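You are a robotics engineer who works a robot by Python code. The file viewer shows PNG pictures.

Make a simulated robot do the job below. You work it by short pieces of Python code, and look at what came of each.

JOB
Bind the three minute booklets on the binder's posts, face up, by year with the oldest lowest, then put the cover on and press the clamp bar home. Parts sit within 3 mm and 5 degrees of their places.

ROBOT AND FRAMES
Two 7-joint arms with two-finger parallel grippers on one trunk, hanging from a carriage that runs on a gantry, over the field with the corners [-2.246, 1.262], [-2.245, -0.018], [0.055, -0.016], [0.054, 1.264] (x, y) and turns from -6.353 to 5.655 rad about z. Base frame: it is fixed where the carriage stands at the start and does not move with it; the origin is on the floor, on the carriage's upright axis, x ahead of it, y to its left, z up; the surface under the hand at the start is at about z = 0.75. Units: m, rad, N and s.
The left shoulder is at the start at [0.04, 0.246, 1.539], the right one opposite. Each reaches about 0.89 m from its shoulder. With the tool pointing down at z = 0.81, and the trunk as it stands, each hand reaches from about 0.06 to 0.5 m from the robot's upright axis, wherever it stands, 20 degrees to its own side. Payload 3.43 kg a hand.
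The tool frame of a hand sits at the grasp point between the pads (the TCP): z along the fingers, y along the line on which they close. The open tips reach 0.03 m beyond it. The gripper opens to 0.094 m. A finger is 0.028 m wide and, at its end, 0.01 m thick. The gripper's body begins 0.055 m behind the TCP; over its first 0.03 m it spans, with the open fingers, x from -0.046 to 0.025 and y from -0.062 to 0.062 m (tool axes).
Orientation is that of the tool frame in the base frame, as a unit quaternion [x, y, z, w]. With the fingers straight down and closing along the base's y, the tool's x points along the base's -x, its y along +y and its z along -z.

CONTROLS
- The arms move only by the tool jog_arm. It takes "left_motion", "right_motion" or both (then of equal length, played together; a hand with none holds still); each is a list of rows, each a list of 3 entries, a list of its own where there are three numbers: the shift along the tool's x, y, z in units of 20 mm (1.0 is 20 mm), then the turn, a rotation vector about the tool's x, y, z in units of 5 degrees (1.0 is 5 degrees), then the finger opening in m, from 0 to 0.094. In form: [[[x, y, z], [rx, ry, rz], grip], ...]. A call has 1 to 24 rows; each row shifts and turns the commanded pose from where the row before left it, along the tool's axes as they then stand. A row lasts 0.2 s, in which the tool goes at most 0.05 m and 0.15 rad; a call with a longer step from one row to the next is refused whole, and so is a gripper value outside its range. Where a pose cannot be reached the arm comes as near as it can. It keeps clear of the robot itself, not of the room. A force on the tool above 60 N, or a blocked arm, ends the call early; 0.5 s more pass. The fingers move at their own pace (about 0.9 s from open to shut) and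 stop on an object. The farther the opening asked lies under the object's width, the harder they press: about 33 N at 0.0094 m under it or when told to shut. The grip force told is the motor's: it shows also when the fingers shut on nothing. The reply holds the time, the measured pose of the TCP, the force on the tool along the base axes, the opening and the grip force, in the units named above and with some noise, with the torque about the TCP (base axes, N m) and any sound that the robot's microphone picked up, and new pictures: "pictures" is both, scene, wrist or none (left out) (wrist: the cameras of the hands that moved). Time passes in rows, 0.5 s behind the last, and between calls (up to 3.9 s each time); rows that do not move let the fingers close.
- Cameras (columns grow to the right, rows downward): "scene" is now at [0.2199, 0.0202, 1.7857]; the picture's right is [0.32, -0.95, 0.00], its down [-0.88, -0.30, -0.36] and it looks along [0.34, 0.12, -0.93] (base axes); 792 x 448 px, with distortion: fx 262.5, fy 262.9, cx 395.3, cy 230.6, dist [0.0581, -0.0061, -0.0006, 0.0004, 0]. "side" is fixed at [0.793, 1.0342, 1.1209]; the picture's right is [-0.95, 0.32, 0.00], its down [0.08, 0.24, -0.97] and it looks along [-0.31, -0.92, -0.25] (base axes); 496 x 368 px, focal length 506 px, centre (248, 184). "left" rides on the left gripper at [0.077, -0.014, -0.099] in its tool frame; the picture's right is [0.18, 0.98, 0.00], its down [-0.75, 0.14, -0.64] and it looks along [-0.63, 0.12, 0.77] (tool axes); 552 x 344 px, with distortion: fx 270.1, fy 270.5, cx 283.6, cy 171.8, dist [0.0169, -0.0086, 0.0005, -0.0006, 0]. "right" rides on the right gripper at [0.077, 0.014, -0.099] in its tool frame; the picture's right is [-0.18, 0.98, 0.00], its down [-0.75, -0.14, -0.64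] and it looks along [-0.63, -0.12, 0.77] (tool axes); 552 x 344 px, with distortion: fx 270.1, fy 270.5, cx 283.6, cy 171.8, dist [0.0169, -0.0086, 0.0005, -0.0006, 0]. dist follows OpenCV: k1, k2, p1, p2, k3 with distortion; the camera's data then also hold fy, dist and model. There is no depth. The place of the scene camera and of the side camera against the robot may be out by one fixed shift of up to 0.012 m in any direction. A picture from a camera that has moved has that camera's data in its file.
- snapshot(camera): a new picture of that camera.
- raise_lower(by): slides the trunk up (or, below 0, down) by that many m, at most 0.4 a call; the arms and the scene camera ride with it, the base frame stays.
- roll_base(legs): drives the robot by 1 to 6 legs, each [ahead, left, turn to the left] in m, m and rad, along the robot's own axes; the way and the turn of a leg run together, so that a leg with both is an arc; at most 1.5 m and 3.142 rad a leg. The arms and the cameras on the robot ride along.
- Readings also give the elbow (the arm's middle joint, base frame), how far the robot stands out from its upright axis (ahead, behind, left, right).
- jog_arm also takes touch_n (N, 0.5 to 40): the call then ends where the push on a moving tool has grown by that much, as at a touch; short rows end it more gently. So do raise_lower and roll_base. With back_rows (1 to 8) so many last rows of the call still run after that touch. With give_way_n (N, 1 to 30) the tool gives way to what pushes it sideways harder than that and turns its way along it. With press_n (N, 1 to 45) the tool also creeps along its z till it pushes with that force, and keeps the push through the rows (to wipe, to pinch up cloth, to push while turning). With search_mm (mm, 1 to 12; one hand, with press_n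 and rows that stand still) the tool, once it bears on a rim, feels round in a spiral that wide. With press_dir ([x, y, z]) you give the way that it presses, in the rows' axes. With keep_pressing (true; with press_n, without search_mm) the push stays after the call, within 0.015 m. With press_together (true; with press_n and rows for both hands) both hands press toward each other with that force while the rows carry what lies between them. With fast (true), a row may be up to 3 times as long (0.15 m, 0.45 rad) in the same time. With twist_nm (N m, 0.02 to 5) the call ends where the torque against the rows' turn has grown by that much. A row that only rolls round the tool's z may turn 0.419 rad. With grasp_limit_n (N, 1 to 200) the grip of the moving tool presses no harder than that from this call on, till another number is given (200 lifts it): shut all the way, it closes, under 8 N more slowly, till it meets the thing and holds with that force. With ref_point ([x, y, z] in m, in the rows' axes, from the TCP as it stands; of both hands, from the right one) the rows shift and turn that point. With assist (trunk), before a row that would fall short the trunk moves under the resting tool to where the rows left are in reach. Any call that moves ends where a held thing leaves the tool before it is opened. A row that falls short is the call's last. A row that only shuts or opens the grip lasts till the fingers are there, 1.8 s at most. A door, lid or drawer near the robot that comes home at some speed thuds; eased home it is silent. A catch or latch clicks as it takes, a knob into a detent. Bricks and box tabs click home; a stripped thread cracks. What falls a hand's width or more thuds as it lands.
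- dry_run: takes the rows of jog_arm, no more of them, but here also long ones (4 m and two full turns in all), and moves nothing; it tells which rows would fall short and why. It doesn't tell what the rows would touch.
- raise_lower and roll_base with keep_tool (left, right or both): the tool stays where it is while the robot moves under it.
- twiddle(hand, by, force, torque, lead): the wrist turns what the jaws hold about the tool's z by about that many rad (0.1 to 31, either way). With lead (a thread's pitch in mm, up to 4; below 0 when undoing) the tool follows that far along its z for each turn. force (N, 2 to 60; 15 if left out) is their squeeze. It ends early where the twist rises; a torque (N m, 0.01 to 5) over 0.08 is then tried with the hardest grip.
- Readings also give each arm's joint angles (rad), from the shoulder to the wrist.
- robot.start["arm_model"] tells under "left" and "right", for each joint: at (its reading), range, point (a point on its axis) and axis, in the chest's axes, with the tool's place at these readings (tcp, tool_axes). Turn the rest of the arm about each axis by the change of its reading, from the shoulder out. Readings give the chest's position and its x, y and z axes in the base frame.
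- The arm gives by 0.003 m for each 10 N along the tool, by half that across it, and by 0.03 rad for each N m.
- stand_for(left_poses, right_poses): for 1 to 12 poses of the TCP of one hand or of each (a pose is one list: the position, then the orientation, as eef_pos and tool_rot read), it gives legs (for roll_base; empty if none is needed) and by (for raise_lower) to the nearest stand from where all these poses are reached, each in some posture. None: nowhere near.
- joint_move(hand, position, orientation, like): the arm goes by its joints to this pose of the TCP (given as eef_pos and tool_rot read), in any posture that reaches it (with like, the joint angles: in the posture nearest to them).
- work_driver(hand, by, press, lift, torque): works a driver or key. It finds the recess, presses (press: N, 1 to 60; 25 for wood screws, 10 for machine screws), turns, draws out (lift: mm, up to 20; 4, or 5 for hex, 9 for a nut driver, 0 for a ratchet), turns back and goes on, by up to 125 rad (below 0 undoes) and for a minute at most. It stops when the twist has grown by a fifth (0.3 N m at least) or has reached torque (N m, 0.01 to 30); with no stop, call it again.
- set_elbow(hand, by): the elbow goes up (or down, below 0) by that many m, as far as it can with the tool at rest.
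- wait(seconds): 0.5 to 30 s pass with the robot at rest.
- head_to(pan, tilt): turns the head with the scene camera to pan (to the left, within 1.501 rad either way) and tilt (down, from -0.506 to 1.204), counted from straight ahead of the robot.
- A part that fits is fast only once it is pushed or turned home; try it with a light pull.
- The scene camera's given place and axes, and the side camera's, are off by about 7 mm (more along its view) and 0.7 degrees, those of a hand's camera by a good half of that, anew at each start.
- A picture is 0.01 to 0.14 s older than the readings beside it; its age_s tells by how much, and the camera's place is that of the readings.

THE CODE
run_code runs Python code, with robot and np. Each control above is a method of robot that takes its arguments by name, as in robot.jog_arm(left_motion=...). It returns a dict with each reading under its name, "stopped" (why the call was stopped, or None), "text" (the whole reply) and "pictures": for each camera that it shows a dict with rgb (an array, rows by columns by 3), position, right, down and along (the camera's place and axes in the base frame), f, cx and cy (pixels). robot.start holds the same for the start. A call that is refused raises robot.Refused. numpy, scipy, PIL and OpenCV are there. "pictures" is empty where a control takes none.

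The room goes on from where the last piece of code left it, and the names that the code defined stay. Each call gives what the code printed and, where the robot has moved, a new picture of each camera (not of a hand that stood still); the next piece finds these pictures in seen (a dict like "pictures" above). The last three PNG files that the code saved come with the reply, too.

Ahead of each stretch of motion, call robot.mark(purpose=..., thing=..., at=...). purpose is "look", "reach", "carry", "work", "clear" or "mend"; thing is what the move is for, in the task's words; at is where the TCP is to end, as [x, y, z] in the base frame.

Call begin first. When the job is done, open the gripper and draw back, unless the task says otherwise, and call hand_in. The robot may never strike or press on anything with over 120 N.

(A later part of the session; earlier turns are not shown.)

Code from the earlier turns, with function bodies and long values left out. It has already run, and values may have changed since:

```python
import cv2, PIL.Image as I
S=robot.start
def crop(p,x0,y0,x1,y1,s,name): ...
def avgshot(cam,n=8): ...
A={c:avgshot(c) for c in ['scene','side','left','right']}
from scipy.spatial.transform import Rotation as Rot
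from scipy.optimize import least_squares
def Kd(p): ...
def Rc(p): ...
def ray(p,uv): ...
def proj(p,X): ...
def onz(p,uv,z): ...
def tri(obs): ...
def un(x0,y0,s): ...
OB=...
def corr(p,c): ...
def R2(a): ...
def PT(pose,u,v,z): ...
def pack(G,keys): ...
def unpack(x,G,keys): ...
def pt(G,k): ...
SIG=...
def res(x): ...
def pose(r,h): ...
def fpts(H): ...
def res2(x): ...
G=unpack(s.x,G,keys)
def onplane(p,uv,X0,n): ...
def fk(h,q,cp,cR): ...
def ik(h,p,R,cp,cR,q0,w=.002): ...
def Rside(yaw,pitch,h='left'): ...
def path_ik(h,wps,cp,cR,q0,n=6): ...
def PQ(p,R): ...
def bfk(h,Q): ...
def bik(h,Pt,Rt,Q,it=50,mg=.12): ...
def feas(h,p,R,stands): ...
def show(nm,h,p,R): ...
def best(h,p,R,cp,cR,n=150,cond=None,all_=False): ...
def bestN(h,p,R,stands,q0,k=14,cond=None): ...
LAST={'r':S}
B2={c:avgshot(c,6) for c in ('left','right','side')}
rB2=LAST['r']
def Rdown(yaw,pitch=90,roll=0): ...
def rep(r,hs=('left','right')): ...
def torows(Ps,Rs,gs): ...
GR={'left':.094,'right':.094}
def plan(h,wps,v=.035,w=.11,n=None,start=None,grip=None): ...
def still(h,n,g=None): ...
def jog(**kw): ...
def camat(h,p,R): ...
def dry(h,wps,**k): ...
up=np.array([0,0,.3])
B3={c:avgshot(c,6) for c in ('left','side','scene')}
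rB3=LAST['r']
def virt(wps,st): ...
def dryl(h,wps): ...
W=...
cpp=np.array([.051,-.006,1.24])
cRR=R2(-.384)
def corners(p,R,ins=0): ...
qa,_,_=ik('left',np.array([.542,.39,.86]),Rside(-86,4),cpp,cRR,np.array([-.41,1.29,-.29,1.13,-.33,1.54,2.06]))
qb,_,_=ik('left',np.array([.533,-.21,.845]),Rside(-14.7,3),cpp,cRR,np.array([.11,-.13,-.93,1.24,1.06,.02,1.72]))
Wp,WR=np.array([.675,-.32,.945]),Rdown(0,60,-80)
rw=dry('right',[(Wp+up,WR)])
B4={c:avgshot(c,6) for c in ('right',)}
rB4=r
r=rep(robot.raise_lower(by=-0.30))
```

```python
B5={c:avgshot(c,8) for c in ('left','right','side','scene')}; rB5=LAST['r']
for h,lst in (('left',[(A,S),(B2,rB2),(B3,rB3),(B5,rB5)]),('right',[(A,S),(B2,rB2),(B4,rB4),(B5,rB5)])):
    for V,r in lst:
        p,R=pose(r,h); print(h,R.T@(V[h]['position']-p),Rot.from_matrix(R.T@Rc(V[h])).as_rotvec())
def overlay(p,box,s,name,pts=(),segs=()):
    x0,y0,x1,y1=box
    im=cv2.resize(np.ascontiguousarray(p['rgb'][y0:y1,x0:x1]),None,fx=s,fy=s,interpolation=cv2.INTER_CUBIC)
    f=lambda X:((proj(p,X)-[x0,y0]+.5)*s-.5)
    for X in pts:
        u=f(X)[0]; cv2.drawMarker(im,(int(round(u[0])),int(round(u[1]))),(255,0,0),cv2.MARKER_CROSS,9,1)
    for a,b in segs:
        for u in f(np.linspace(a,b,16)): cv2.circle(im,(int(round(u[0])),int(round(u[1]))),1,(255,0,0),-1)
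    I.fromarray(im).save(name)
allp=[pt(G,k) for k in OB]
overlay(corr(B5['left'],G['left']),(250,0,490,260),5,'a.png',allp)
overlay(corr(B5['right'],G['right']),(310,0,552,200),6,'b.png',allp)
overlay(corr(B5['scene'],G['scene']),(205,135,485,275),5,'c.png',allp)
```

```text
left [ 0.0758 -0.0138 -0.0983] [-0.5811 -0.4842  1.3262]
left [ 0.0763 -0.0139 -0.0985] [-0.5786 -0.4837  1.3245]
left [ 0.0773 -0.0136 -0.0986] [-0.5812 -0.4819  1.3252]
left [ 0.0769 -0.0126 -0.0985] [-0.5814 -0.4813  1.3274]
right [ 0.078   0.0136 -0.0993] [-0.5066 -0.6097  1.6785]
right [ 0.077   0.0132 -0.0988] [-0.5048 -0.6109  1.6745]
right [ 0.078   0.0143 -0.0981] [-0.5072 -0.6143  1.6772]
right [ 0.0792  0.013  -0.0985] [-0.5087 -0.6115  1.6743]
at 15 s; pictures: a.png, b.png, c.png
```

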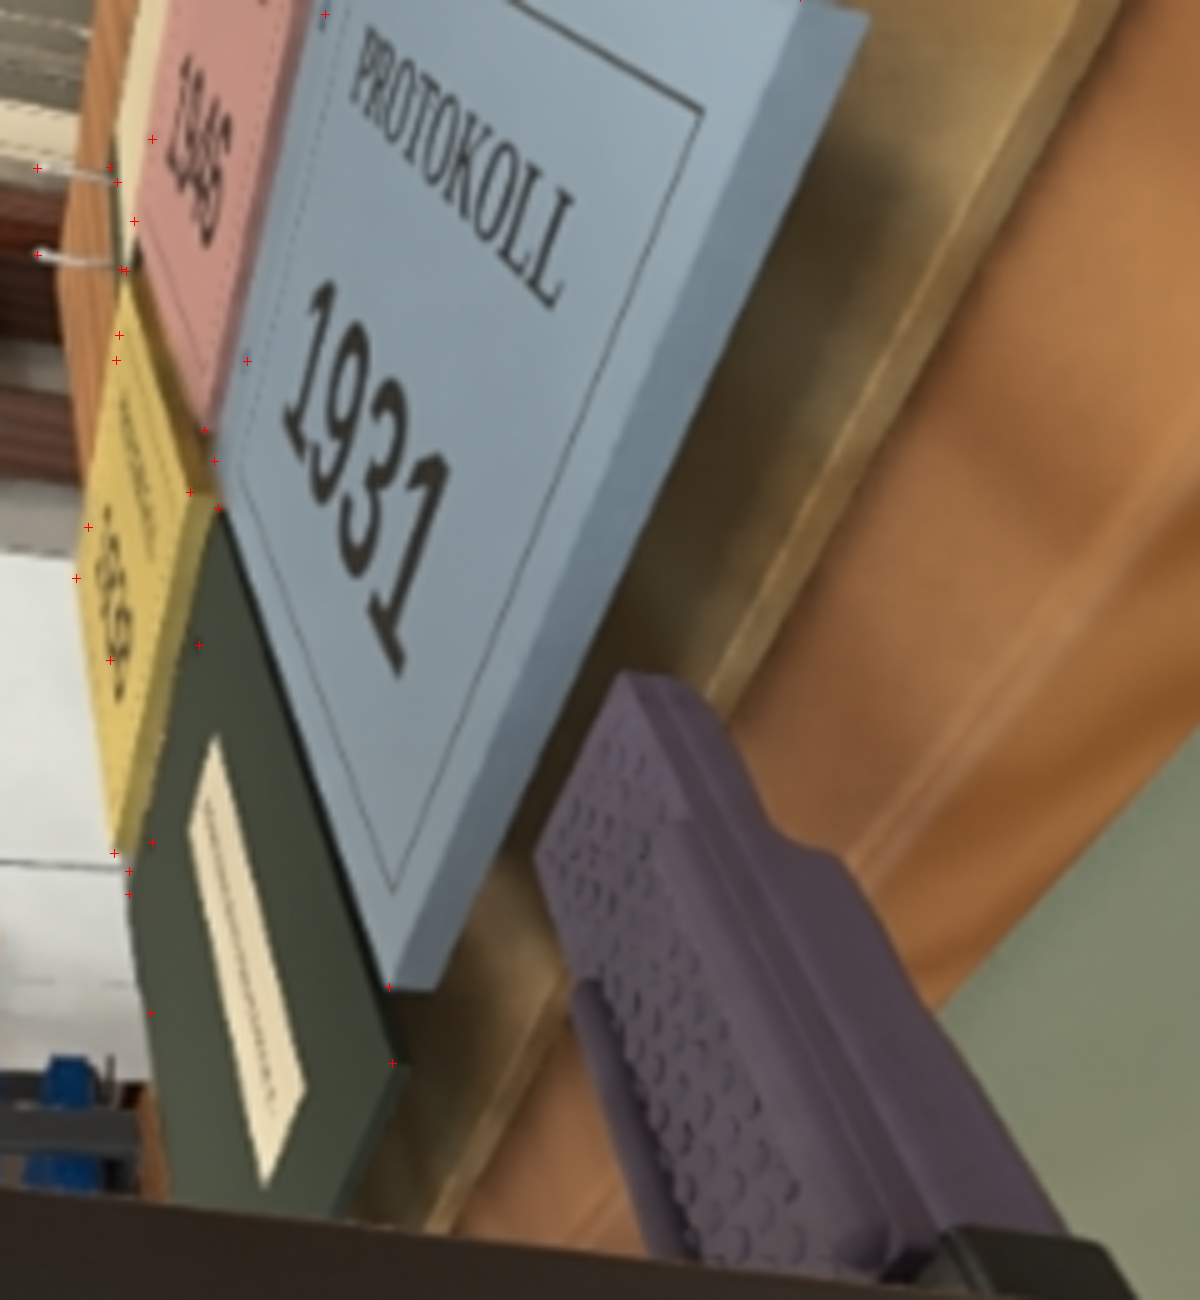

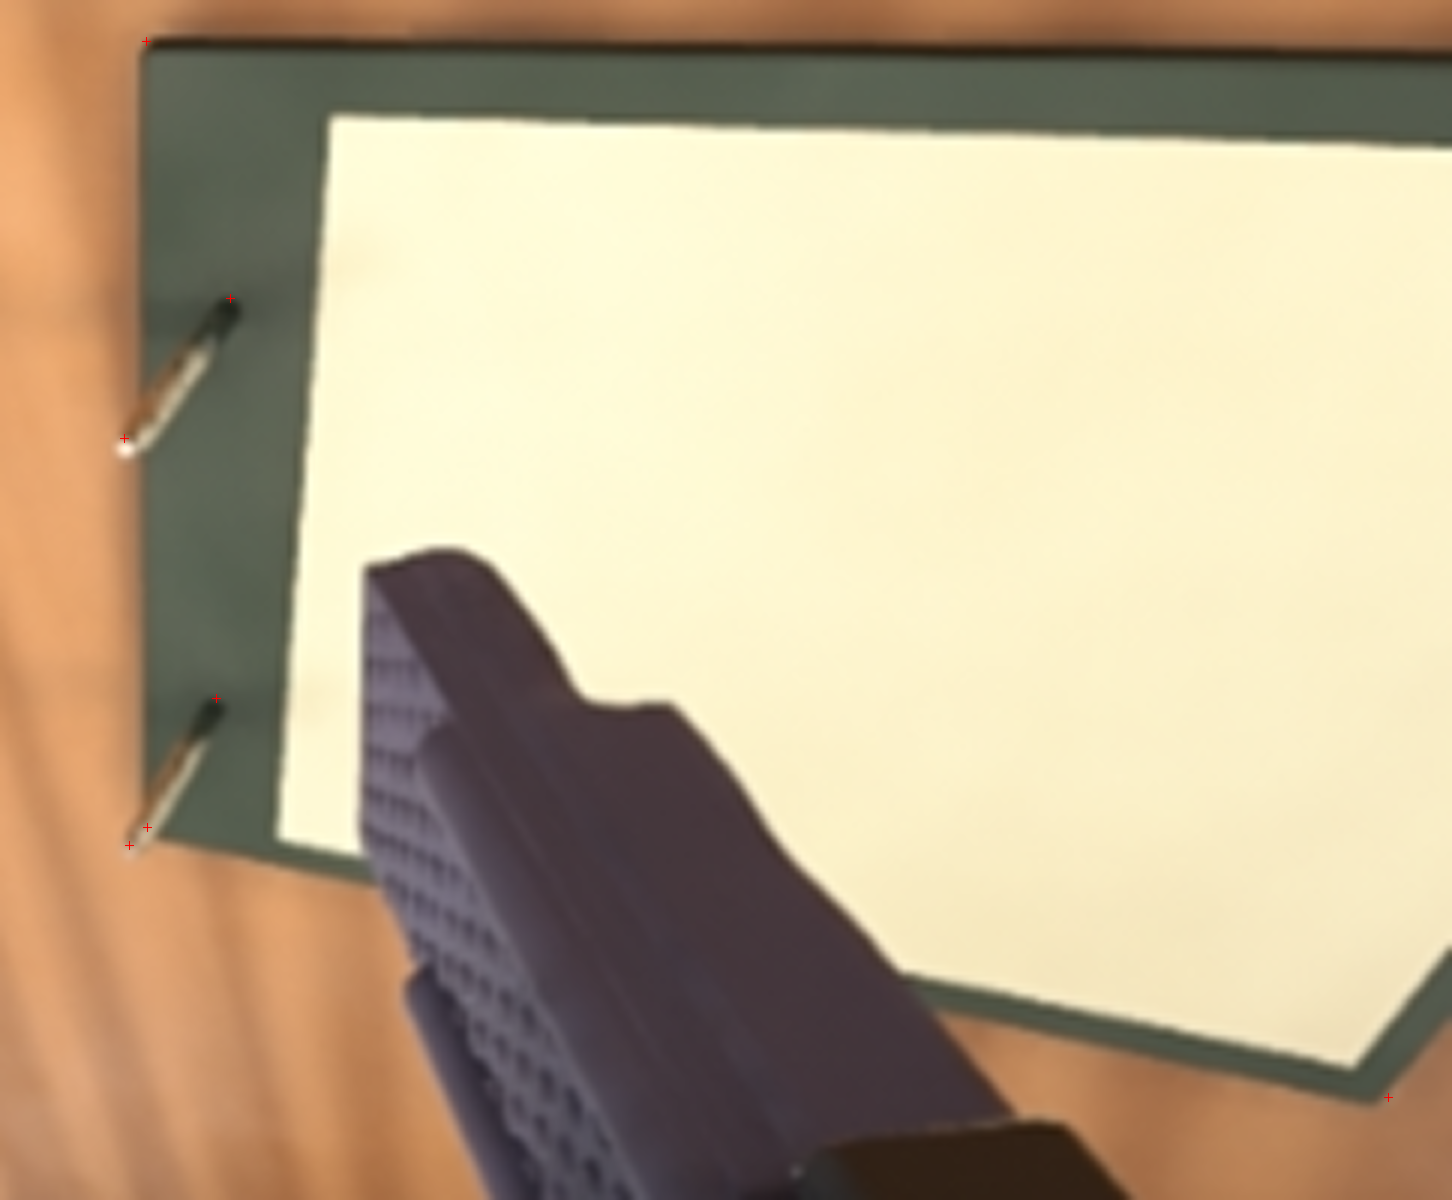

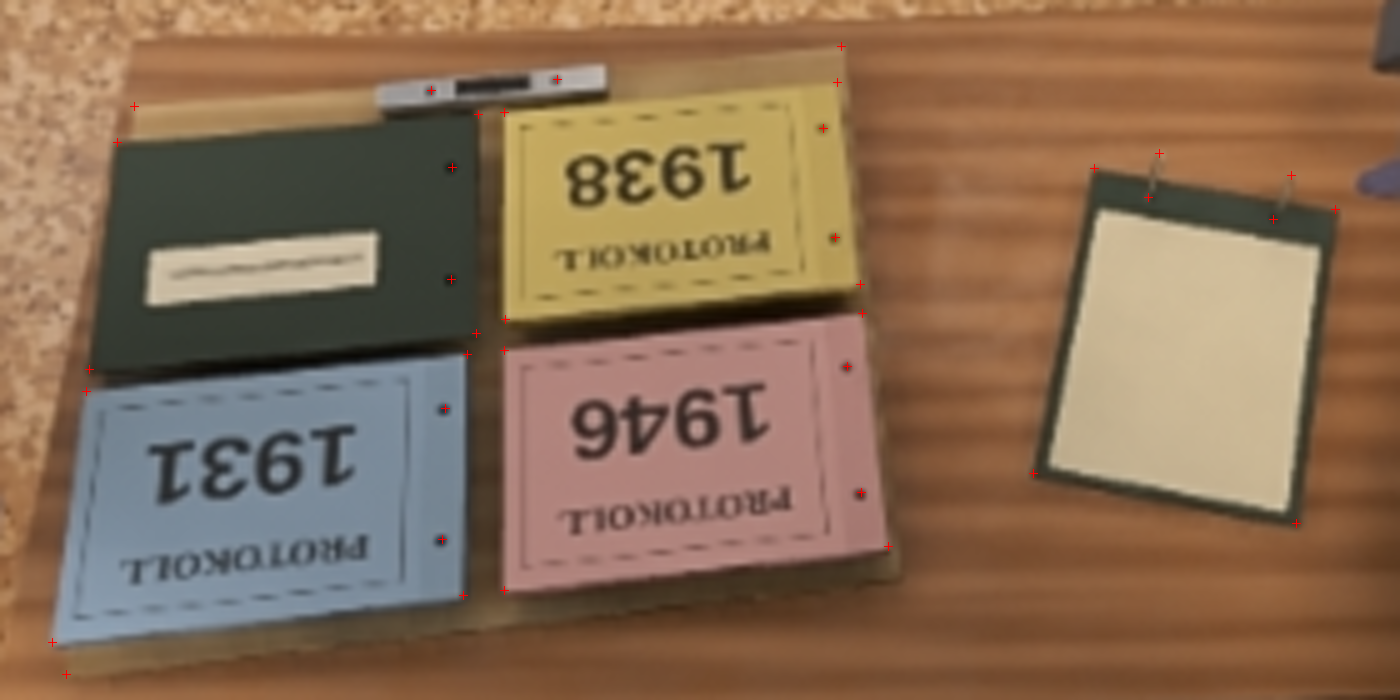

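```python
l5=un(250,0,5); r5=un(310,0,6); s5=un(205,135,5)
VW={'0'+c:(c,A[c]) for c in A}; VW.update({'5'+c:(c,B5[c]) for c in ('left','right','scene')})
OBS=[('0'+c,k,uv,.5) for k,o in OB.items() for c,uv in o.items()]
OBS+=[('5left',k,l5(*uv),.5) for k,uv in {'b++':(390,989),'_b++':(433,992),'_b-+':(869,15),'c-+':(392,1063),'y-+':(190,492),'y++':(114,853),'postLtop':(33,253),'postRtop':(35,166),'b+-':(219,500),'y+-':(76,578)}.items()]
OBS+=[('5right',k,r5(*uv),.4) for k,uv in {'postRbot':(229,311),'postLbot':(213,711),'postRtop':(122,454),'postLtop':(127,855),'B+-':(143,50),'B-+':(1378,1106),'B++':(143,832)}.items()]
OBS+=[('5scene',k,s5(*uv),.4) for k,uv in {'hb+':(443,410),'hb-':(440,541),'hp+':(846,367),'hp-':(859,494),'hy+':(822,129),'hy-':(834,239),'hc+':(451,168),'hc-':(450,280),'bar+':(430,92),'bar-':(556,80),'B++':(1093,169),'B+-':(1337,210),'B--':(1299,525),'B-+':(1033,474),'b-+':(53,642),'p--':(888,547),'c++':(117,143),'y+-':(838,84)}.items()]
G['th']=np.array([.008])
for v in VW: G['n'+v]=np.zeros(6)
def pt2(H,k): return pt(H,k[1:])-[0,0,H['th'][0]] if k[0]=='_' else pt(H,k)
CT={h:np.mean([pose(r,h)[1].T@(V[h]['position']-pose(r,h)[0]) for V,r in lst],0) for h,lst in (('left',[(A,S),(B2,rB2),(B3,rB3),(B5,rB5)]),('right',[(A,S),(B2,rB2),(B4,rB4),(B5,rB5)]))}
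CRm={h:Rot.from_matrix([pose(r,h)[1].T@Rc(V[h]) for V,r in lst]).mean().as_matrix() for h,lst in (('left',[(A,S),(B2,rB2),(B3,rB3),(B5,rB5)]),('right',[(A,S),(B2,rB2),(B4,rB4),(B5,rB5)]))}
CT={'left':np.array([.0772,-.0137,-.0987]),'right':np.array([.0772,.0137,-.0987])}
def toolcam(h):
    c=dict(A[h]); c['position']=CT[h]; c['right'],c['down'],c['along']=CRm[h].T; return c
def tcp_from_cam(h,p):
    R=Rc(p)@CRm[h].T; return p['position']-R@CT[h],R
keys=list(G)
def res3(x):
    H=unpack(x,G,keys); C={v:corr(p,H[c]+H['n'+v]) for v,(c,p) in VW.items()}; r=[]
    for v,k,uv,sg_ in OBS: r+=list((proj(C[v],pt2(H,k))[0]-uv)/sg_)
    for c in A: r+=list(H[c]/SIG[c])
    for v in VW: r+=list(H['n'+v]/([.0007]*3+[.002]*3))
    for c,X,uv in fpts(H): r+=list((proj(C['0'+c],X)[0]-uv)/.8)
    w=H['fw'][0]
    for h,X,uv in [('left',[w,.047,.03],l5(625,669)),('left',[-w,.047,.03],l5(533,856)),('right',[w,.047,.03],r5(365,568)),('right',[-w,.047,.03],r5(360,832))]:
        r+=list((proj(corr(toolcam(h),H[h]),np.array(X))[0]-uv)/1.2)
    r+=[(H['hs'][0]-.04)/.0001,(H['bk'][0]+H['bk'][1]-.21)/.0003,(H['bk'][2]-.074)/.0002]
    return np.array(r)
s=least_squares(res3,pack(G,keys),loss='soft_l1',x_scale=.01)
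G=unpack(s.x,G,keys); sdv=unpack(np.sqrt(np.diag(np.linalg.inv(s.jac.T@s.jac))),G,keys)
for k in keys: print(k,G[k],sdv[k])
print(s.fun[-11:],np.sqrt(np.mean(s.fun**2)))
cl=corr(B5['left'],G['left']+G['n5left'])
print('tray edge',[onz(cl,l5(*uv),G['zT'][0]) for uv in [(1085,0),(706,695),(425,1225)]],pt(G,'T-+'),pt(G,'T++'))
print('tcp',tcp_from_cam('left',B5['left'])[0])
tc=corr(toolcam('left'),G['left'])
for uv in [(625,669),(690,683),(775,835),(840,860),(940,1020),(1065,1230),(690,822)]: print(onplane(tc,l5(*uv),[.0135,0,0],[1,0,0]))
print('ridge',onplane(tc,l5(570,990),[-.0135,0,0],[1,0,0]))
```

```text
b [ 0.5556  0.2035 -1.5018] [0.0007 0.0007 0.0027]
y [ 0.739  -0.017  -1.5024] [0.0008 0.0009 0.0031]
p [ 0.5717 -0.0283 -1.4998] [0.0007 0.0008 0.0039]
c [ 0.7231  0.2144 -1.504 ] [0.0008 0.0009 0.0026]
B [ 0.7243 -0.2586 -0.2556] [0.0008 0.0009 0.0027]
bar [0.8317 0.199  0.0707] [0.001  0.0009 0.0119]
T [ 0.6599  0.1877 -1.5   ] [0.0008 0.0013 0.0025]
bk [0.0122 0.1979 0.0739] [0.0004 0.0004 0.0002]
cv [0.0154 0.201  0.0783] [0.0008 0.0008 0.0004]
Bd [0.015  0.2019 0.078 ] [0.0004 0.0006 0.0004]
Td [0.2277 0.1868] [0.0011 0.0006]
zb [0.7799] [0.0007]
zc [0.7751] [0.0008]
zB [0.7549] [0.001]
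zP [0.8029] [0.001]
zbar [0.7656] [0.0009]
zT [0.7549] [0.001]
hs [0.04] [0.0001]
scene [ 0.0025  0.0011  0.0106  0.0035  0.0021 -0.0065] [0.0026 0.0028 0.0017 0.0033 0.003  0.0021]
side [-0.0018  0.005   0.0056  0.0033 -0.      0.0027] [0.0017 0.0012 0.0018 0.0023 0.0024 0.0024]
left [-0.0024 -0.0048 -0.0039  0.0018  0.0041 -0.0004] [0.0007 0.0006 0.001  0.0021 0.0022 0.0022]
right [ 0.0007 -0.0004 -0.0011  0.0025  0.0009  0.0016] [0.0006 0.0008 0.0014 0.0032 0.0026 0.0024]
fw [0.0136] [0.0003]
ft [0.0104] [0.0009]
th [0.0077] [0.0005]
n0scene [ 0.      0.0001 -0.     -0.0003  0.0003 -0.0002] [0.0007 0.0007 0.0007 0.0016 0.0015 0.0016]
n0side [-0.      0.0001  0.      0.0002 -0.      0.0001] [0.0007 0.0007 0.0007 0.002  0.002  0.002 ]
n0left [ 0.0001 -0.0001 -0.0001 -0.0001  0.0008 -0.0003] [0.0007 0.0007 0.0007 0.0017 0.0018 0.0018]
n0right [ 0.      0.     -0.      0.0006 -0.0002  0.0003] [0.0006 0.0006 0.0006 0.0019 0.0017 0.0017]
n5left [ 0.0003 -0.     -0.0002  0.0004  0.0006  0.0003] [0.0007 0.0006 0.0007 0.0017 0.0017 0.0018]
n5right [-0.0001 -0.0001  0.0001 -0.0001  0.0002 -0.0001] [0.0006 0.0007 0.0006 0.0019 0.0017 0.0018]
n5scene [ 0.     -0.0001  0.0001  0.0004 -0.0002 -0.0001] [0.0007 0.0007 0.0007 0.0016 0.0016 0.0016]
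[-0.8776  0.0473 -0.1176 -0.0858  0.0892 -0.3423  0.0336  0.6098 -0.2296  0.0727 -0.5965] 0.9438224594499753
tray edge [array([0.4622, 0.4031, 0.7549]), array([0.5475, 0.4072, 0.7549]), array([0.6766, 0.4155, 0.7549])] [0.4575 0.4016 0.7549] [0.8301 0.428  0.7549]
tcp [0.538  0.4606 0.8399]
[0.0135 0.0478 0.0305]
[0.0135 0.0553 0.0298]
[0.0135 0.0554 0.0028]
[0.0135 0.0612 0.0003]
[ 0.0135  0.0616 -0.0204]
[ 0.0135  0.0614 -0.041 ]
[0.0135 0.0467 0.0028]
ridge [-0.0135  0.0462  0.0065]
at 15 s; pictures: none, as the robot has not moved
```

```python
def edge_grasp(part,L,pitch,w,ins,z0=.7707):
    R=Rside(np.degrees(part[2]),pitch); e=PT(part,-L,0,z0)
    return e-R@[0,w/2,.03-ins],R
gp,gR=edge_grasp(G['b'],.1979,6,.06,.028); d=R2(G['b'][2])[:,0]; print(gp)
robot.mark(purpose='reach',thing='minute booklet 1931',at=list(gp))
r=jog(left_motion=plan('left',[(gp-d*.034,gR)],n=4,grip=.06))
V=avgshot('left',4); pc,Rc_=tcp_from_cam('left',V); print(pc,gp-d*.034,pc+Rc_@[0,.03,0],pc+Rc_@[0,.03,.03])
overlay(corr(V,G['left']),(220,0,490,260),4,'a.png',[pt2(G,k) for k in ('b++','_b++','_b-+')],[(pt2(G,'_b++'),pt2(G,'_b-+')),(PT(G['b'],-.165,.07,.755),PT(G['b'],-.165,-.07,.755))])
```

```text
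[0.5421 0.3998 0.8007]
t 16.3 stopped: None | base [0.0515, -0.0063, -0.384] chest [0.0503, -0.0021, 1.24]
  left [0.5404 0.4314 0.8   ] yaw -86.09 pitch 6.24 xz -0.21 F [-1.8, -0.1, 2.3] T [-0.02, 0.05, -0.05] w 0.0601 0.0 q [0.065, 1.148, -0.88, 0.675, -0.079, 1.761, 2.176]
   left joints allow a turn about the tool's z of [5.411, -0.524]
[0.5411 0.4329 0.7999] [0.5397 0.4337 0.8007] [0.5411 0.4361 0.7701] [0.543  0.4063 0.7669]
at 16 s; pictures: scene, left, side, a.png
```

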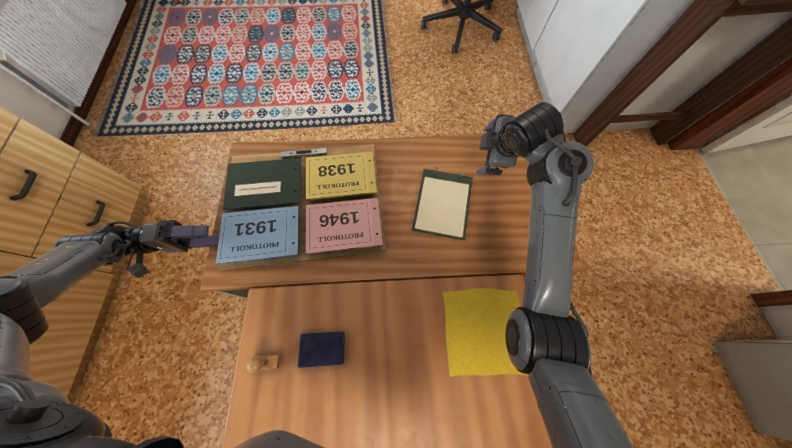

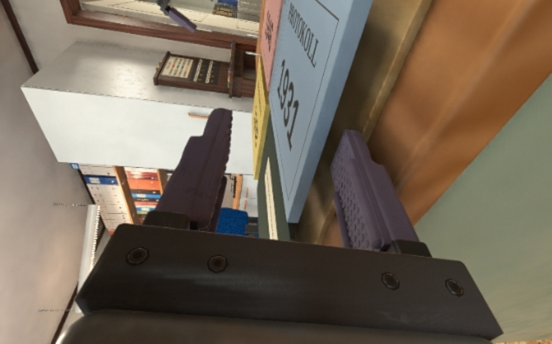

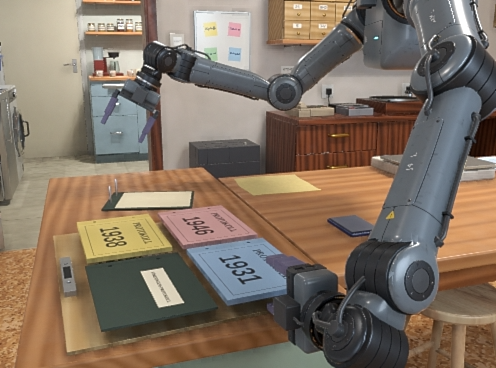

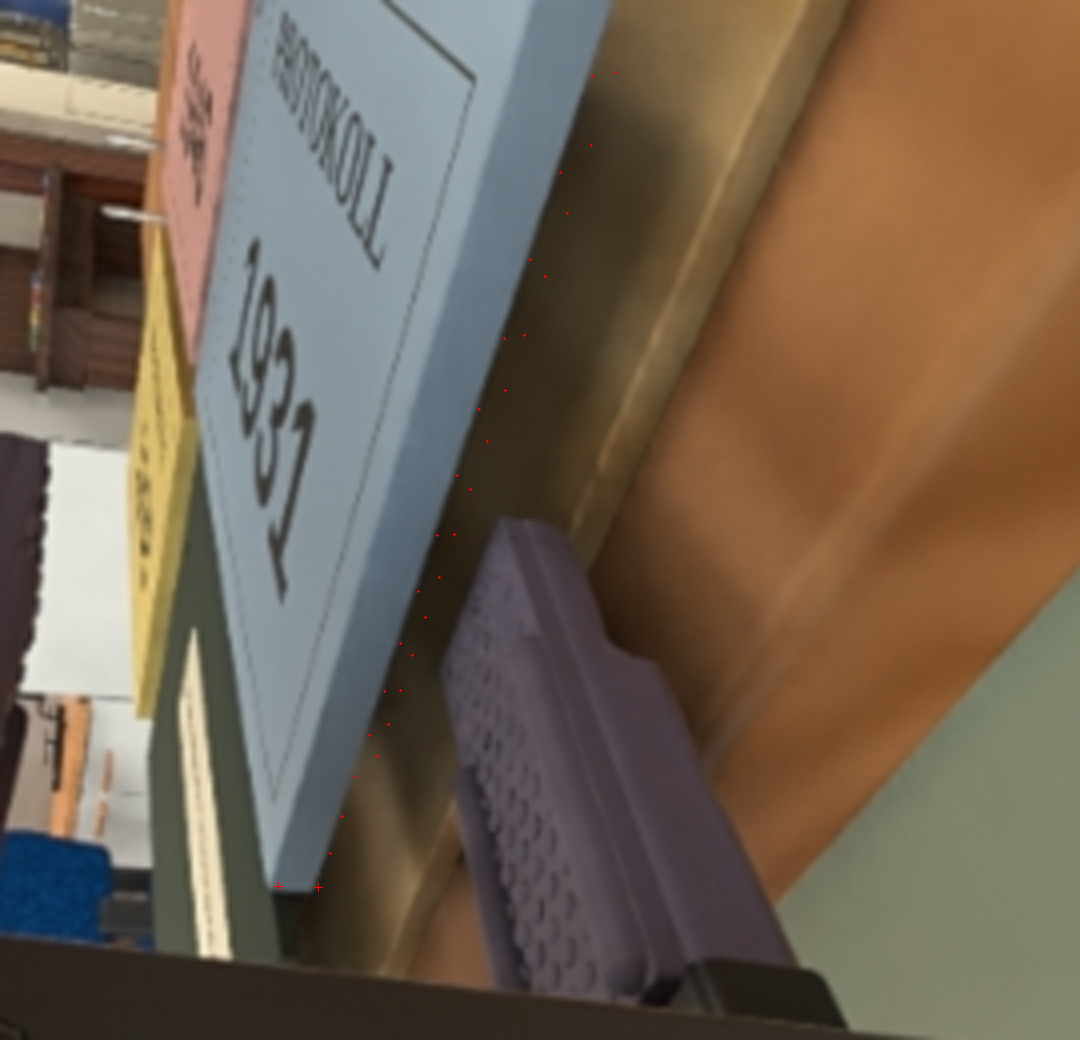

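```python
def cur(h):
    V=robot.snapshot(camera=h); a,Ra=tcp_from_cam(h,V['pictures'][h])
    return a,Ra
st=cur('left')
r=jog(left_motion=plan('left',[(gp+[0,0,.0003],gR)],n=3,start=st),touch_n=7)
if not r['stopped']:
    r=jog(left_motion=still('left',1,0.0)+still('left',2,0.0))
V=avgshot('left',4); print(tcp_from_cam('left',V)[0])
```

```text
t 18.0 stopped: None | base [0.0515, -0.0063, -0.384] chest [0.0506, -0.0024, 1.24]
  left [0.542  0.4004 0.8005] yaw -86.19 pitch 6.41 xz 0.03 F [0.1, -0.2, 0.3] T [0.0, 0.01, 0.02] w 0.0601 0.2 q [-0.026, 1.196, -0.782, 0.857, -0.136, 1.634, 2.14]
   left joints allow a turn about the tool's z of [5.585, -1.396]
t 19.3 stopped: None | base [0.0515, -0.0063, -0.384] chest [0.0504, -0.0025, 1.2399]
  left [0.5411 0.4018 0.8005] yaw -86.03 pitch 6.74 xz 0.17 F [-1.0, -0.3, -0.1] T [0.24, 0.03, 0.05] w 0.0087 32.9 q [-0.028, 1.201, -0.782, 0.866, -0.138, 1.625, 2.138]
   left_mean force [-0.03, 0.0, -0.18]
   right_mean force [-0.09, 0.01, 0.01]
   left joints allow a turn about the tool's z of [5.585, -1.396]
[0.5421 0.4014 0.8003]
at 19 s; pictures: scene, left, side
```

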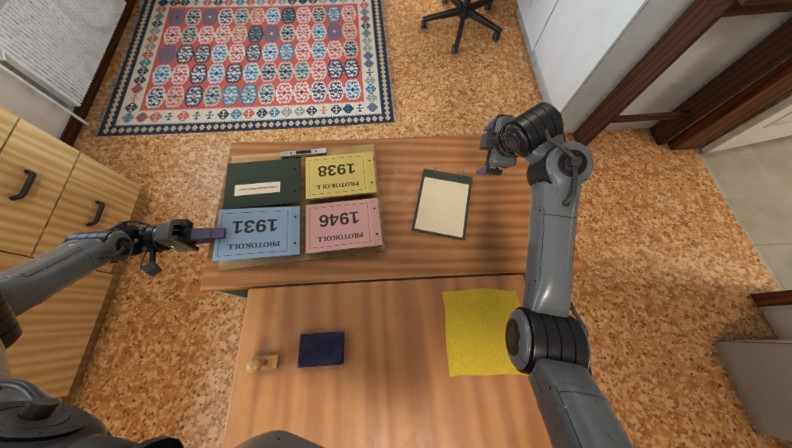

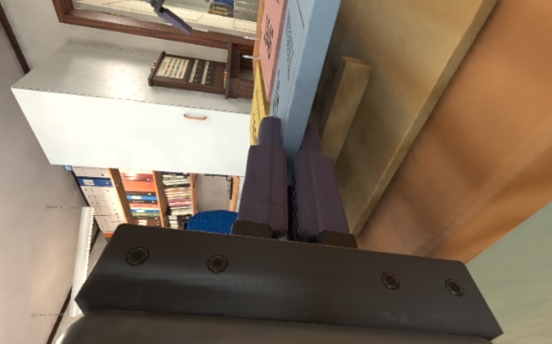

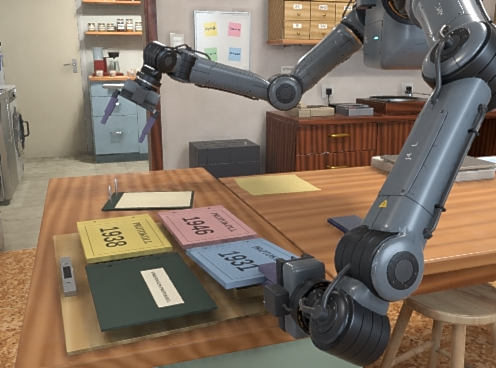

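```python
B6={c:avgshot(c,6) for c in ('left','side','scene')}
p6,R6=tcp_from_cam('left',B6['left'])
def held(p,R,z0=.002,L=.21,w=.074,t=.004,hz=.198): return [p+R@[x,y,z0+z] for x in (-w,w) for y in (-t,t) for z in (0,L)]+[p+R@[x,-t,z0+hz] for x in (-.04,.04)]
hp=held(p6,R6)
overlay(corr(B6['left'],G['left']),(220,0,420,240),5,'a.png',hp,[(hp[0],hp[4]),(hp[2],hp[6]),(hp[1],hp[5])])
overlay(corr(B6['side'],G['side']),(150,210,340,320),7,'b.png',hp)
overlay(corr(B6['scene'],G['scene']),(195,190,315,275),10,'c.png',hp)
cl=corr(B6['left'],G['left']); print('riser',onz(cl,(370,67),.755),onz(cl,(346,61),.772))
yB=np.degrees(G['B'][2])
def place_pose(zh,pitch,hz=.2):
    R=Rside(yB,pitch); return PT(G['B'],0,0,zh)-R@[0,0,hz],R
hov=place_pose(.832,3); print(hov[0])
Wc=[([.543,.385,.845],Rside(-85,4)),([.59,.12,.865],Rside(-50,3)),(hov[0]+[.01,.06,.012],Rside(-20,3)),hov]
rw=dry('left',Wc,v=.04,start=(p6,R6))
```

```text
riser [0.5041 0.3513 0.755 ] [0.5011 0.3568 0.772 ]
[ 0.5311 -0.2081  0.8425]
18 every row is in reach
at 19 s; pictures: scene, side, a.png, b.png, c.png
```

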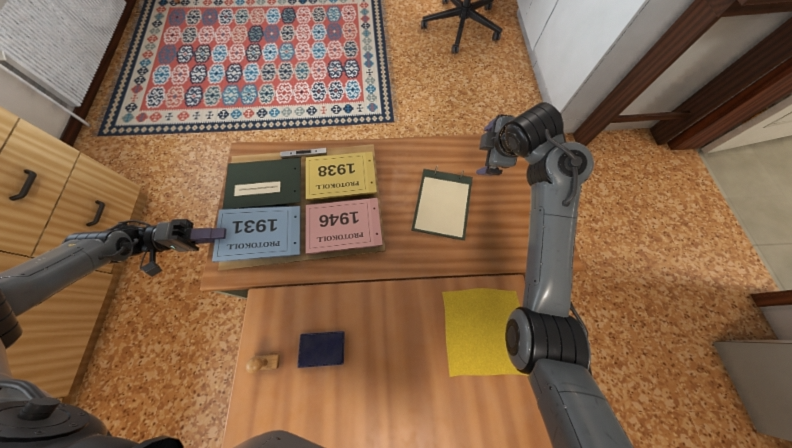

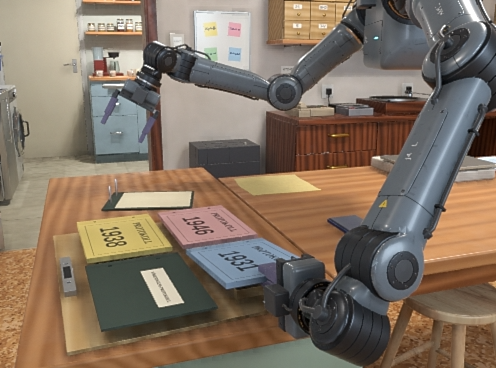

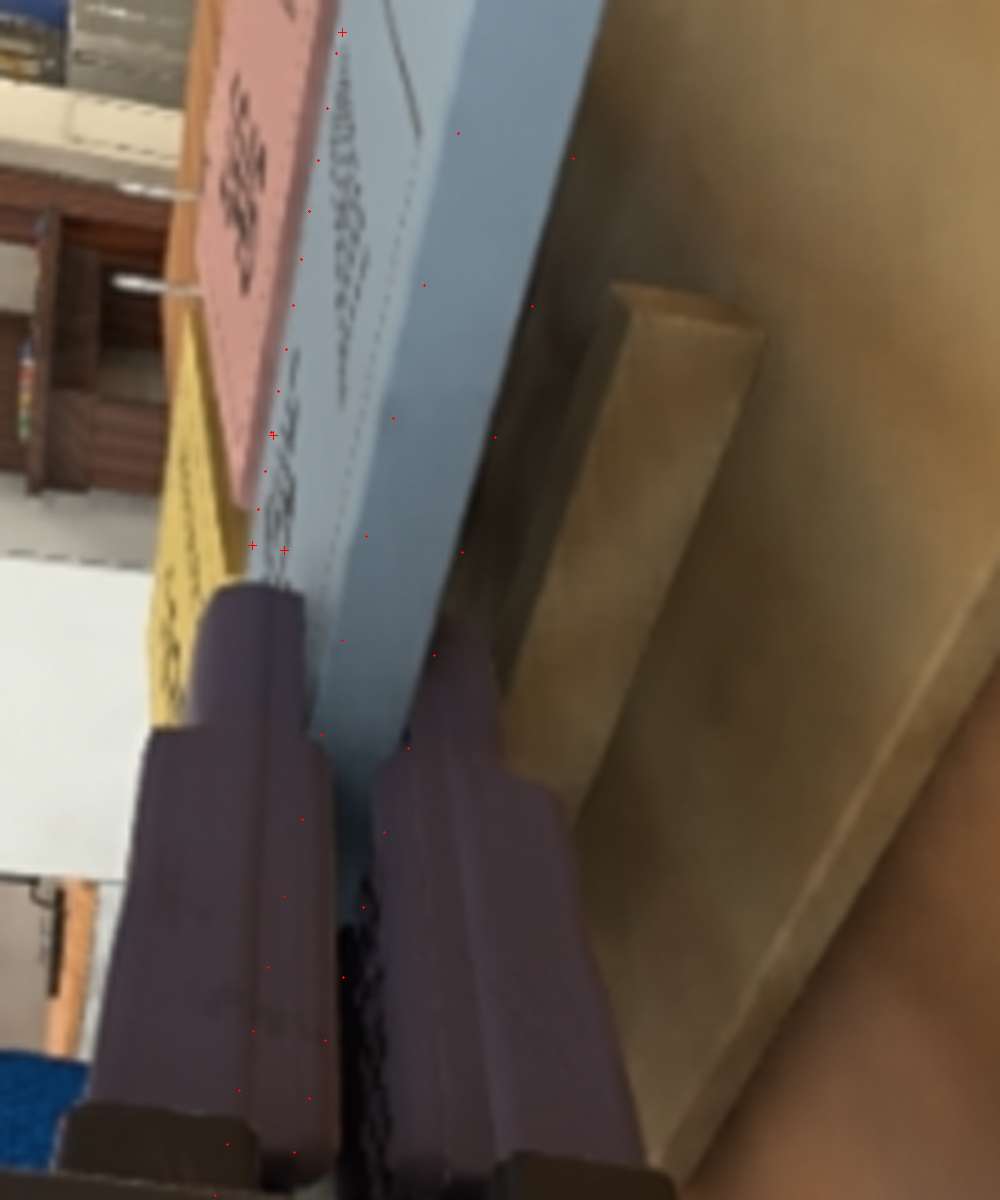

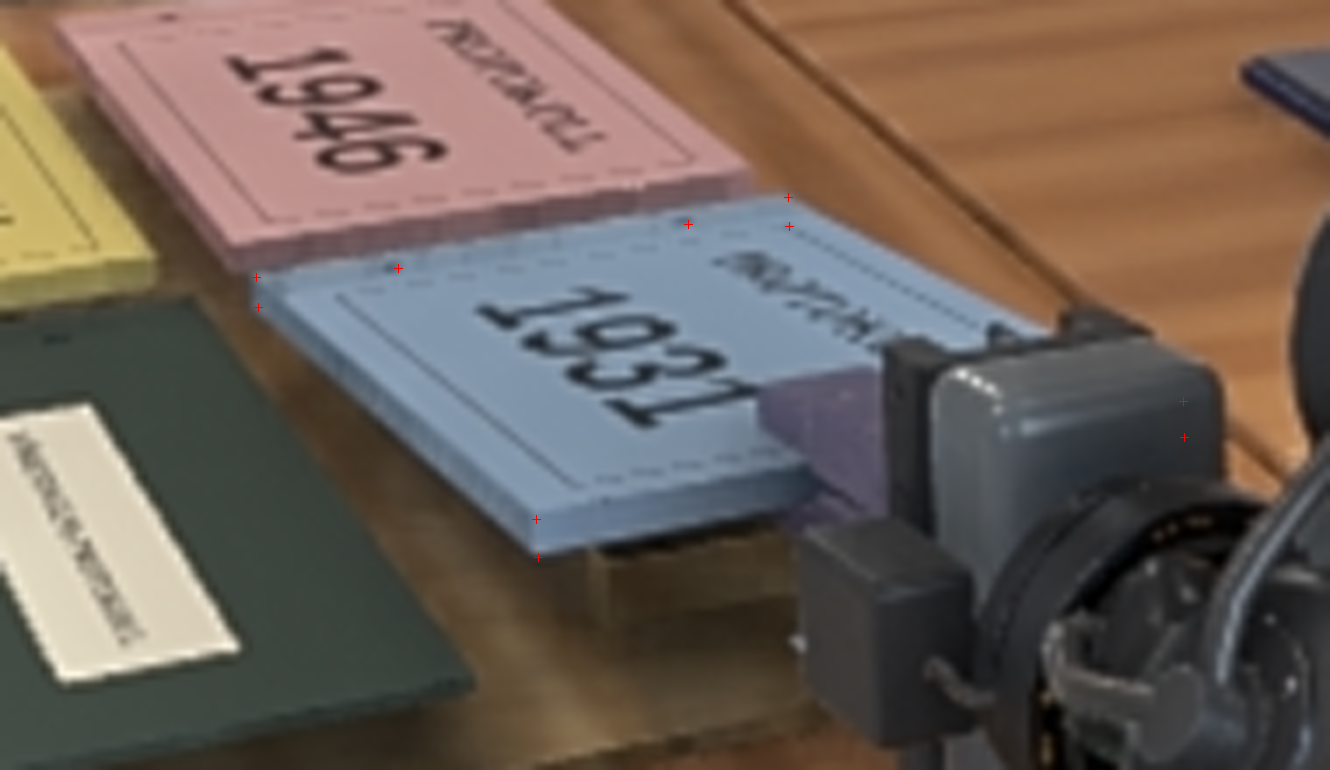

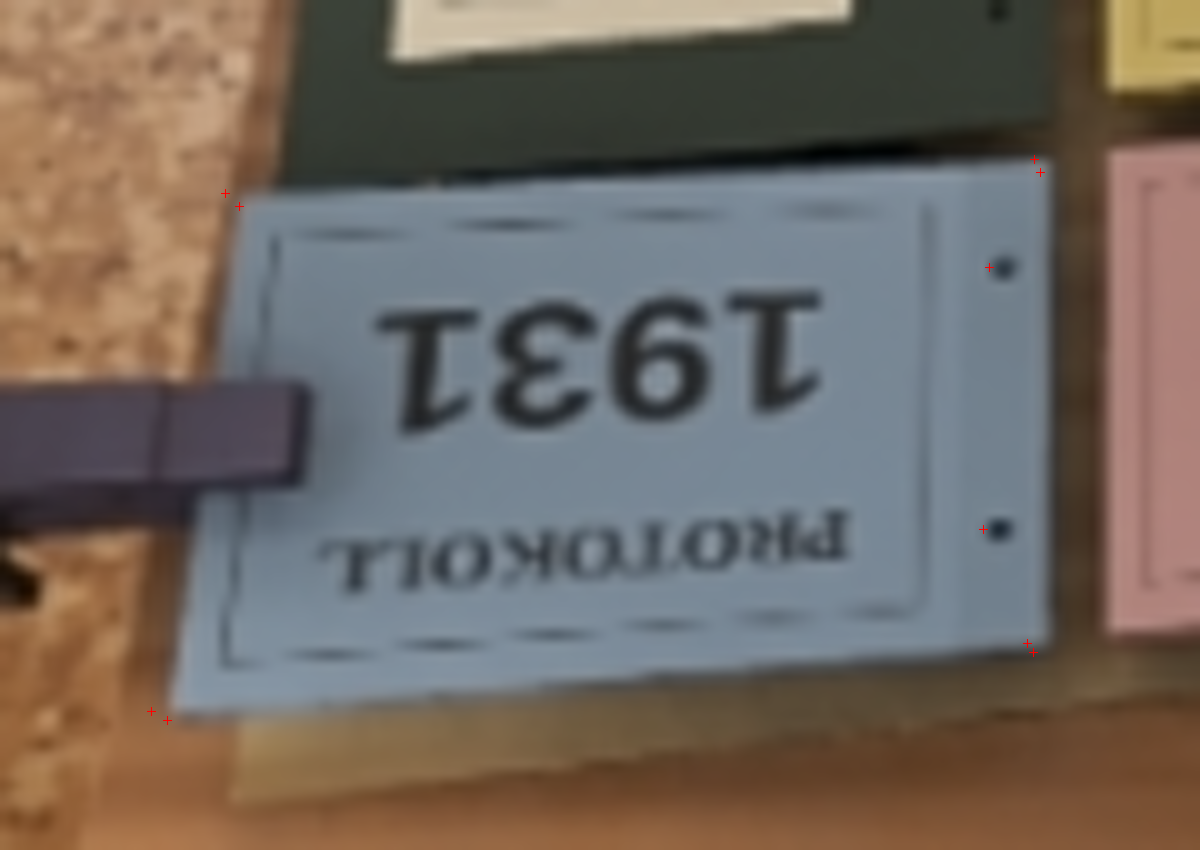

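```python
hov=place_pose(.817,3,.2045)
Wc=[([.543,.388,.842],Rside(-85,4)),([.59,.12,.865],Rside(-50,3)),(hov[0]+[.012,.06,.022],Rside(-20,3)),hov]
rw=plan('left',Wc,v=.036,start=(p6,R6)); t=robot.dry_run(left_motion=rw)['text']; print(len(rw),t)
if 'every row' in t:
    robot.mark(purpose='carry',thing='minute booklet 1931',at=list(place_pose(.792,4,.2045)[0]))
    r=jog(left_motion=rw); print(r['left_elbow'],hov[0])
```

```text
20 every row is in reach
t 24.6 stopped: None | base [0.0515, -0.0063, -0.384] chest [0.0504, -0.0023, 1.2399]
  left [ 0.5276 -0.2071  0.8353] yaw -14.90 pitch 2.99 xz 0.56 F [0.7, 0.6, -1.9] T [0.06, 0.2, -0.02] w 0.0086 33.0 q [0.063, -0.152, -0.881, 1.319, 1.018, 0.038, 1.635]
   left joints allow a turn about the tool's z of [4.887, 0.0]
[0.1881, 0.1268, 0.9089] [ 0.5268 -0.207   0.8277]
at 25 s; pictures: scene, left, side
```

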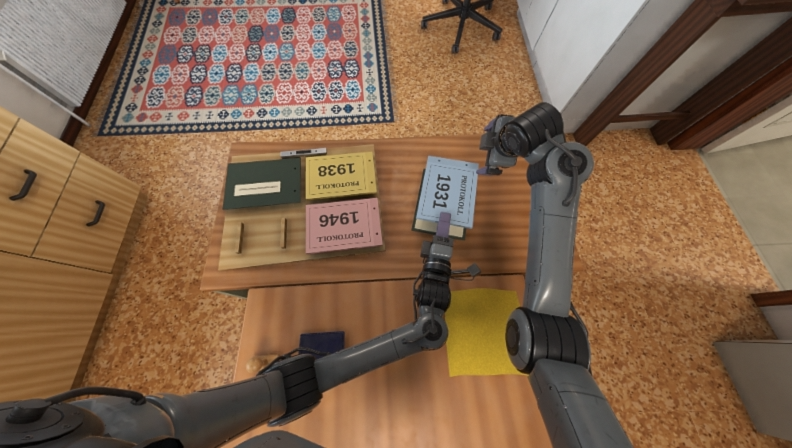

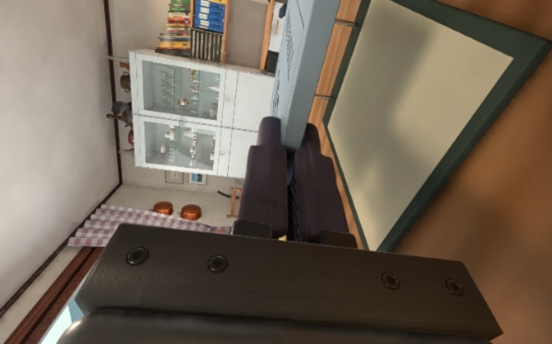

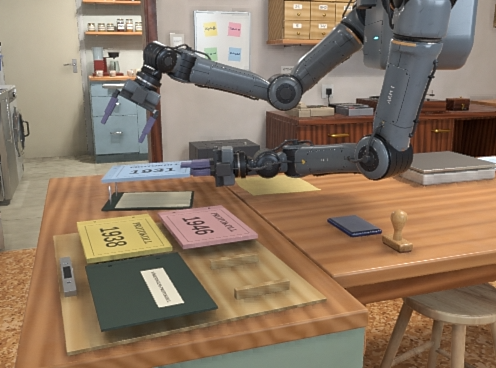

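```python
B7={c:avgshot(c,6) for c in ('left','right','side','scene')}
p7,R7=tcp_from_cam('left',B7['left']); print(p7,B7['right']['position'],B5['right']['position'],B7['right']['along'],B5['right']['along'])
hp=held(p7,R7,.0065); posts=[pt(G,k) for k in ('postLtop','postRtop','postLbot','postRbot')]
overlay(corr(B7['right'],G['right']),(280,0,480,180),7,'a.png',hp+posts+[pt(G,'B+-')])
overlay(corr(B7['side'],G['side']),(90,130,320,220),6,'b.png',hp+posts)
overlay(corr(B7['scene'],G['scene']),(205,135,495,275),5,'c.png',hp)
```

```text
[ 0.5265 -0.2091  0.8351] [ 0.6011 -0.3929  1.0172] [ 0.6014 -0.394   1.0177] [ 0.5788  0.5984 -0.554 ] [ 0.5785  0.5986 -0.5541]
at 25 s; pictures: a.png, b.png, c.png
```

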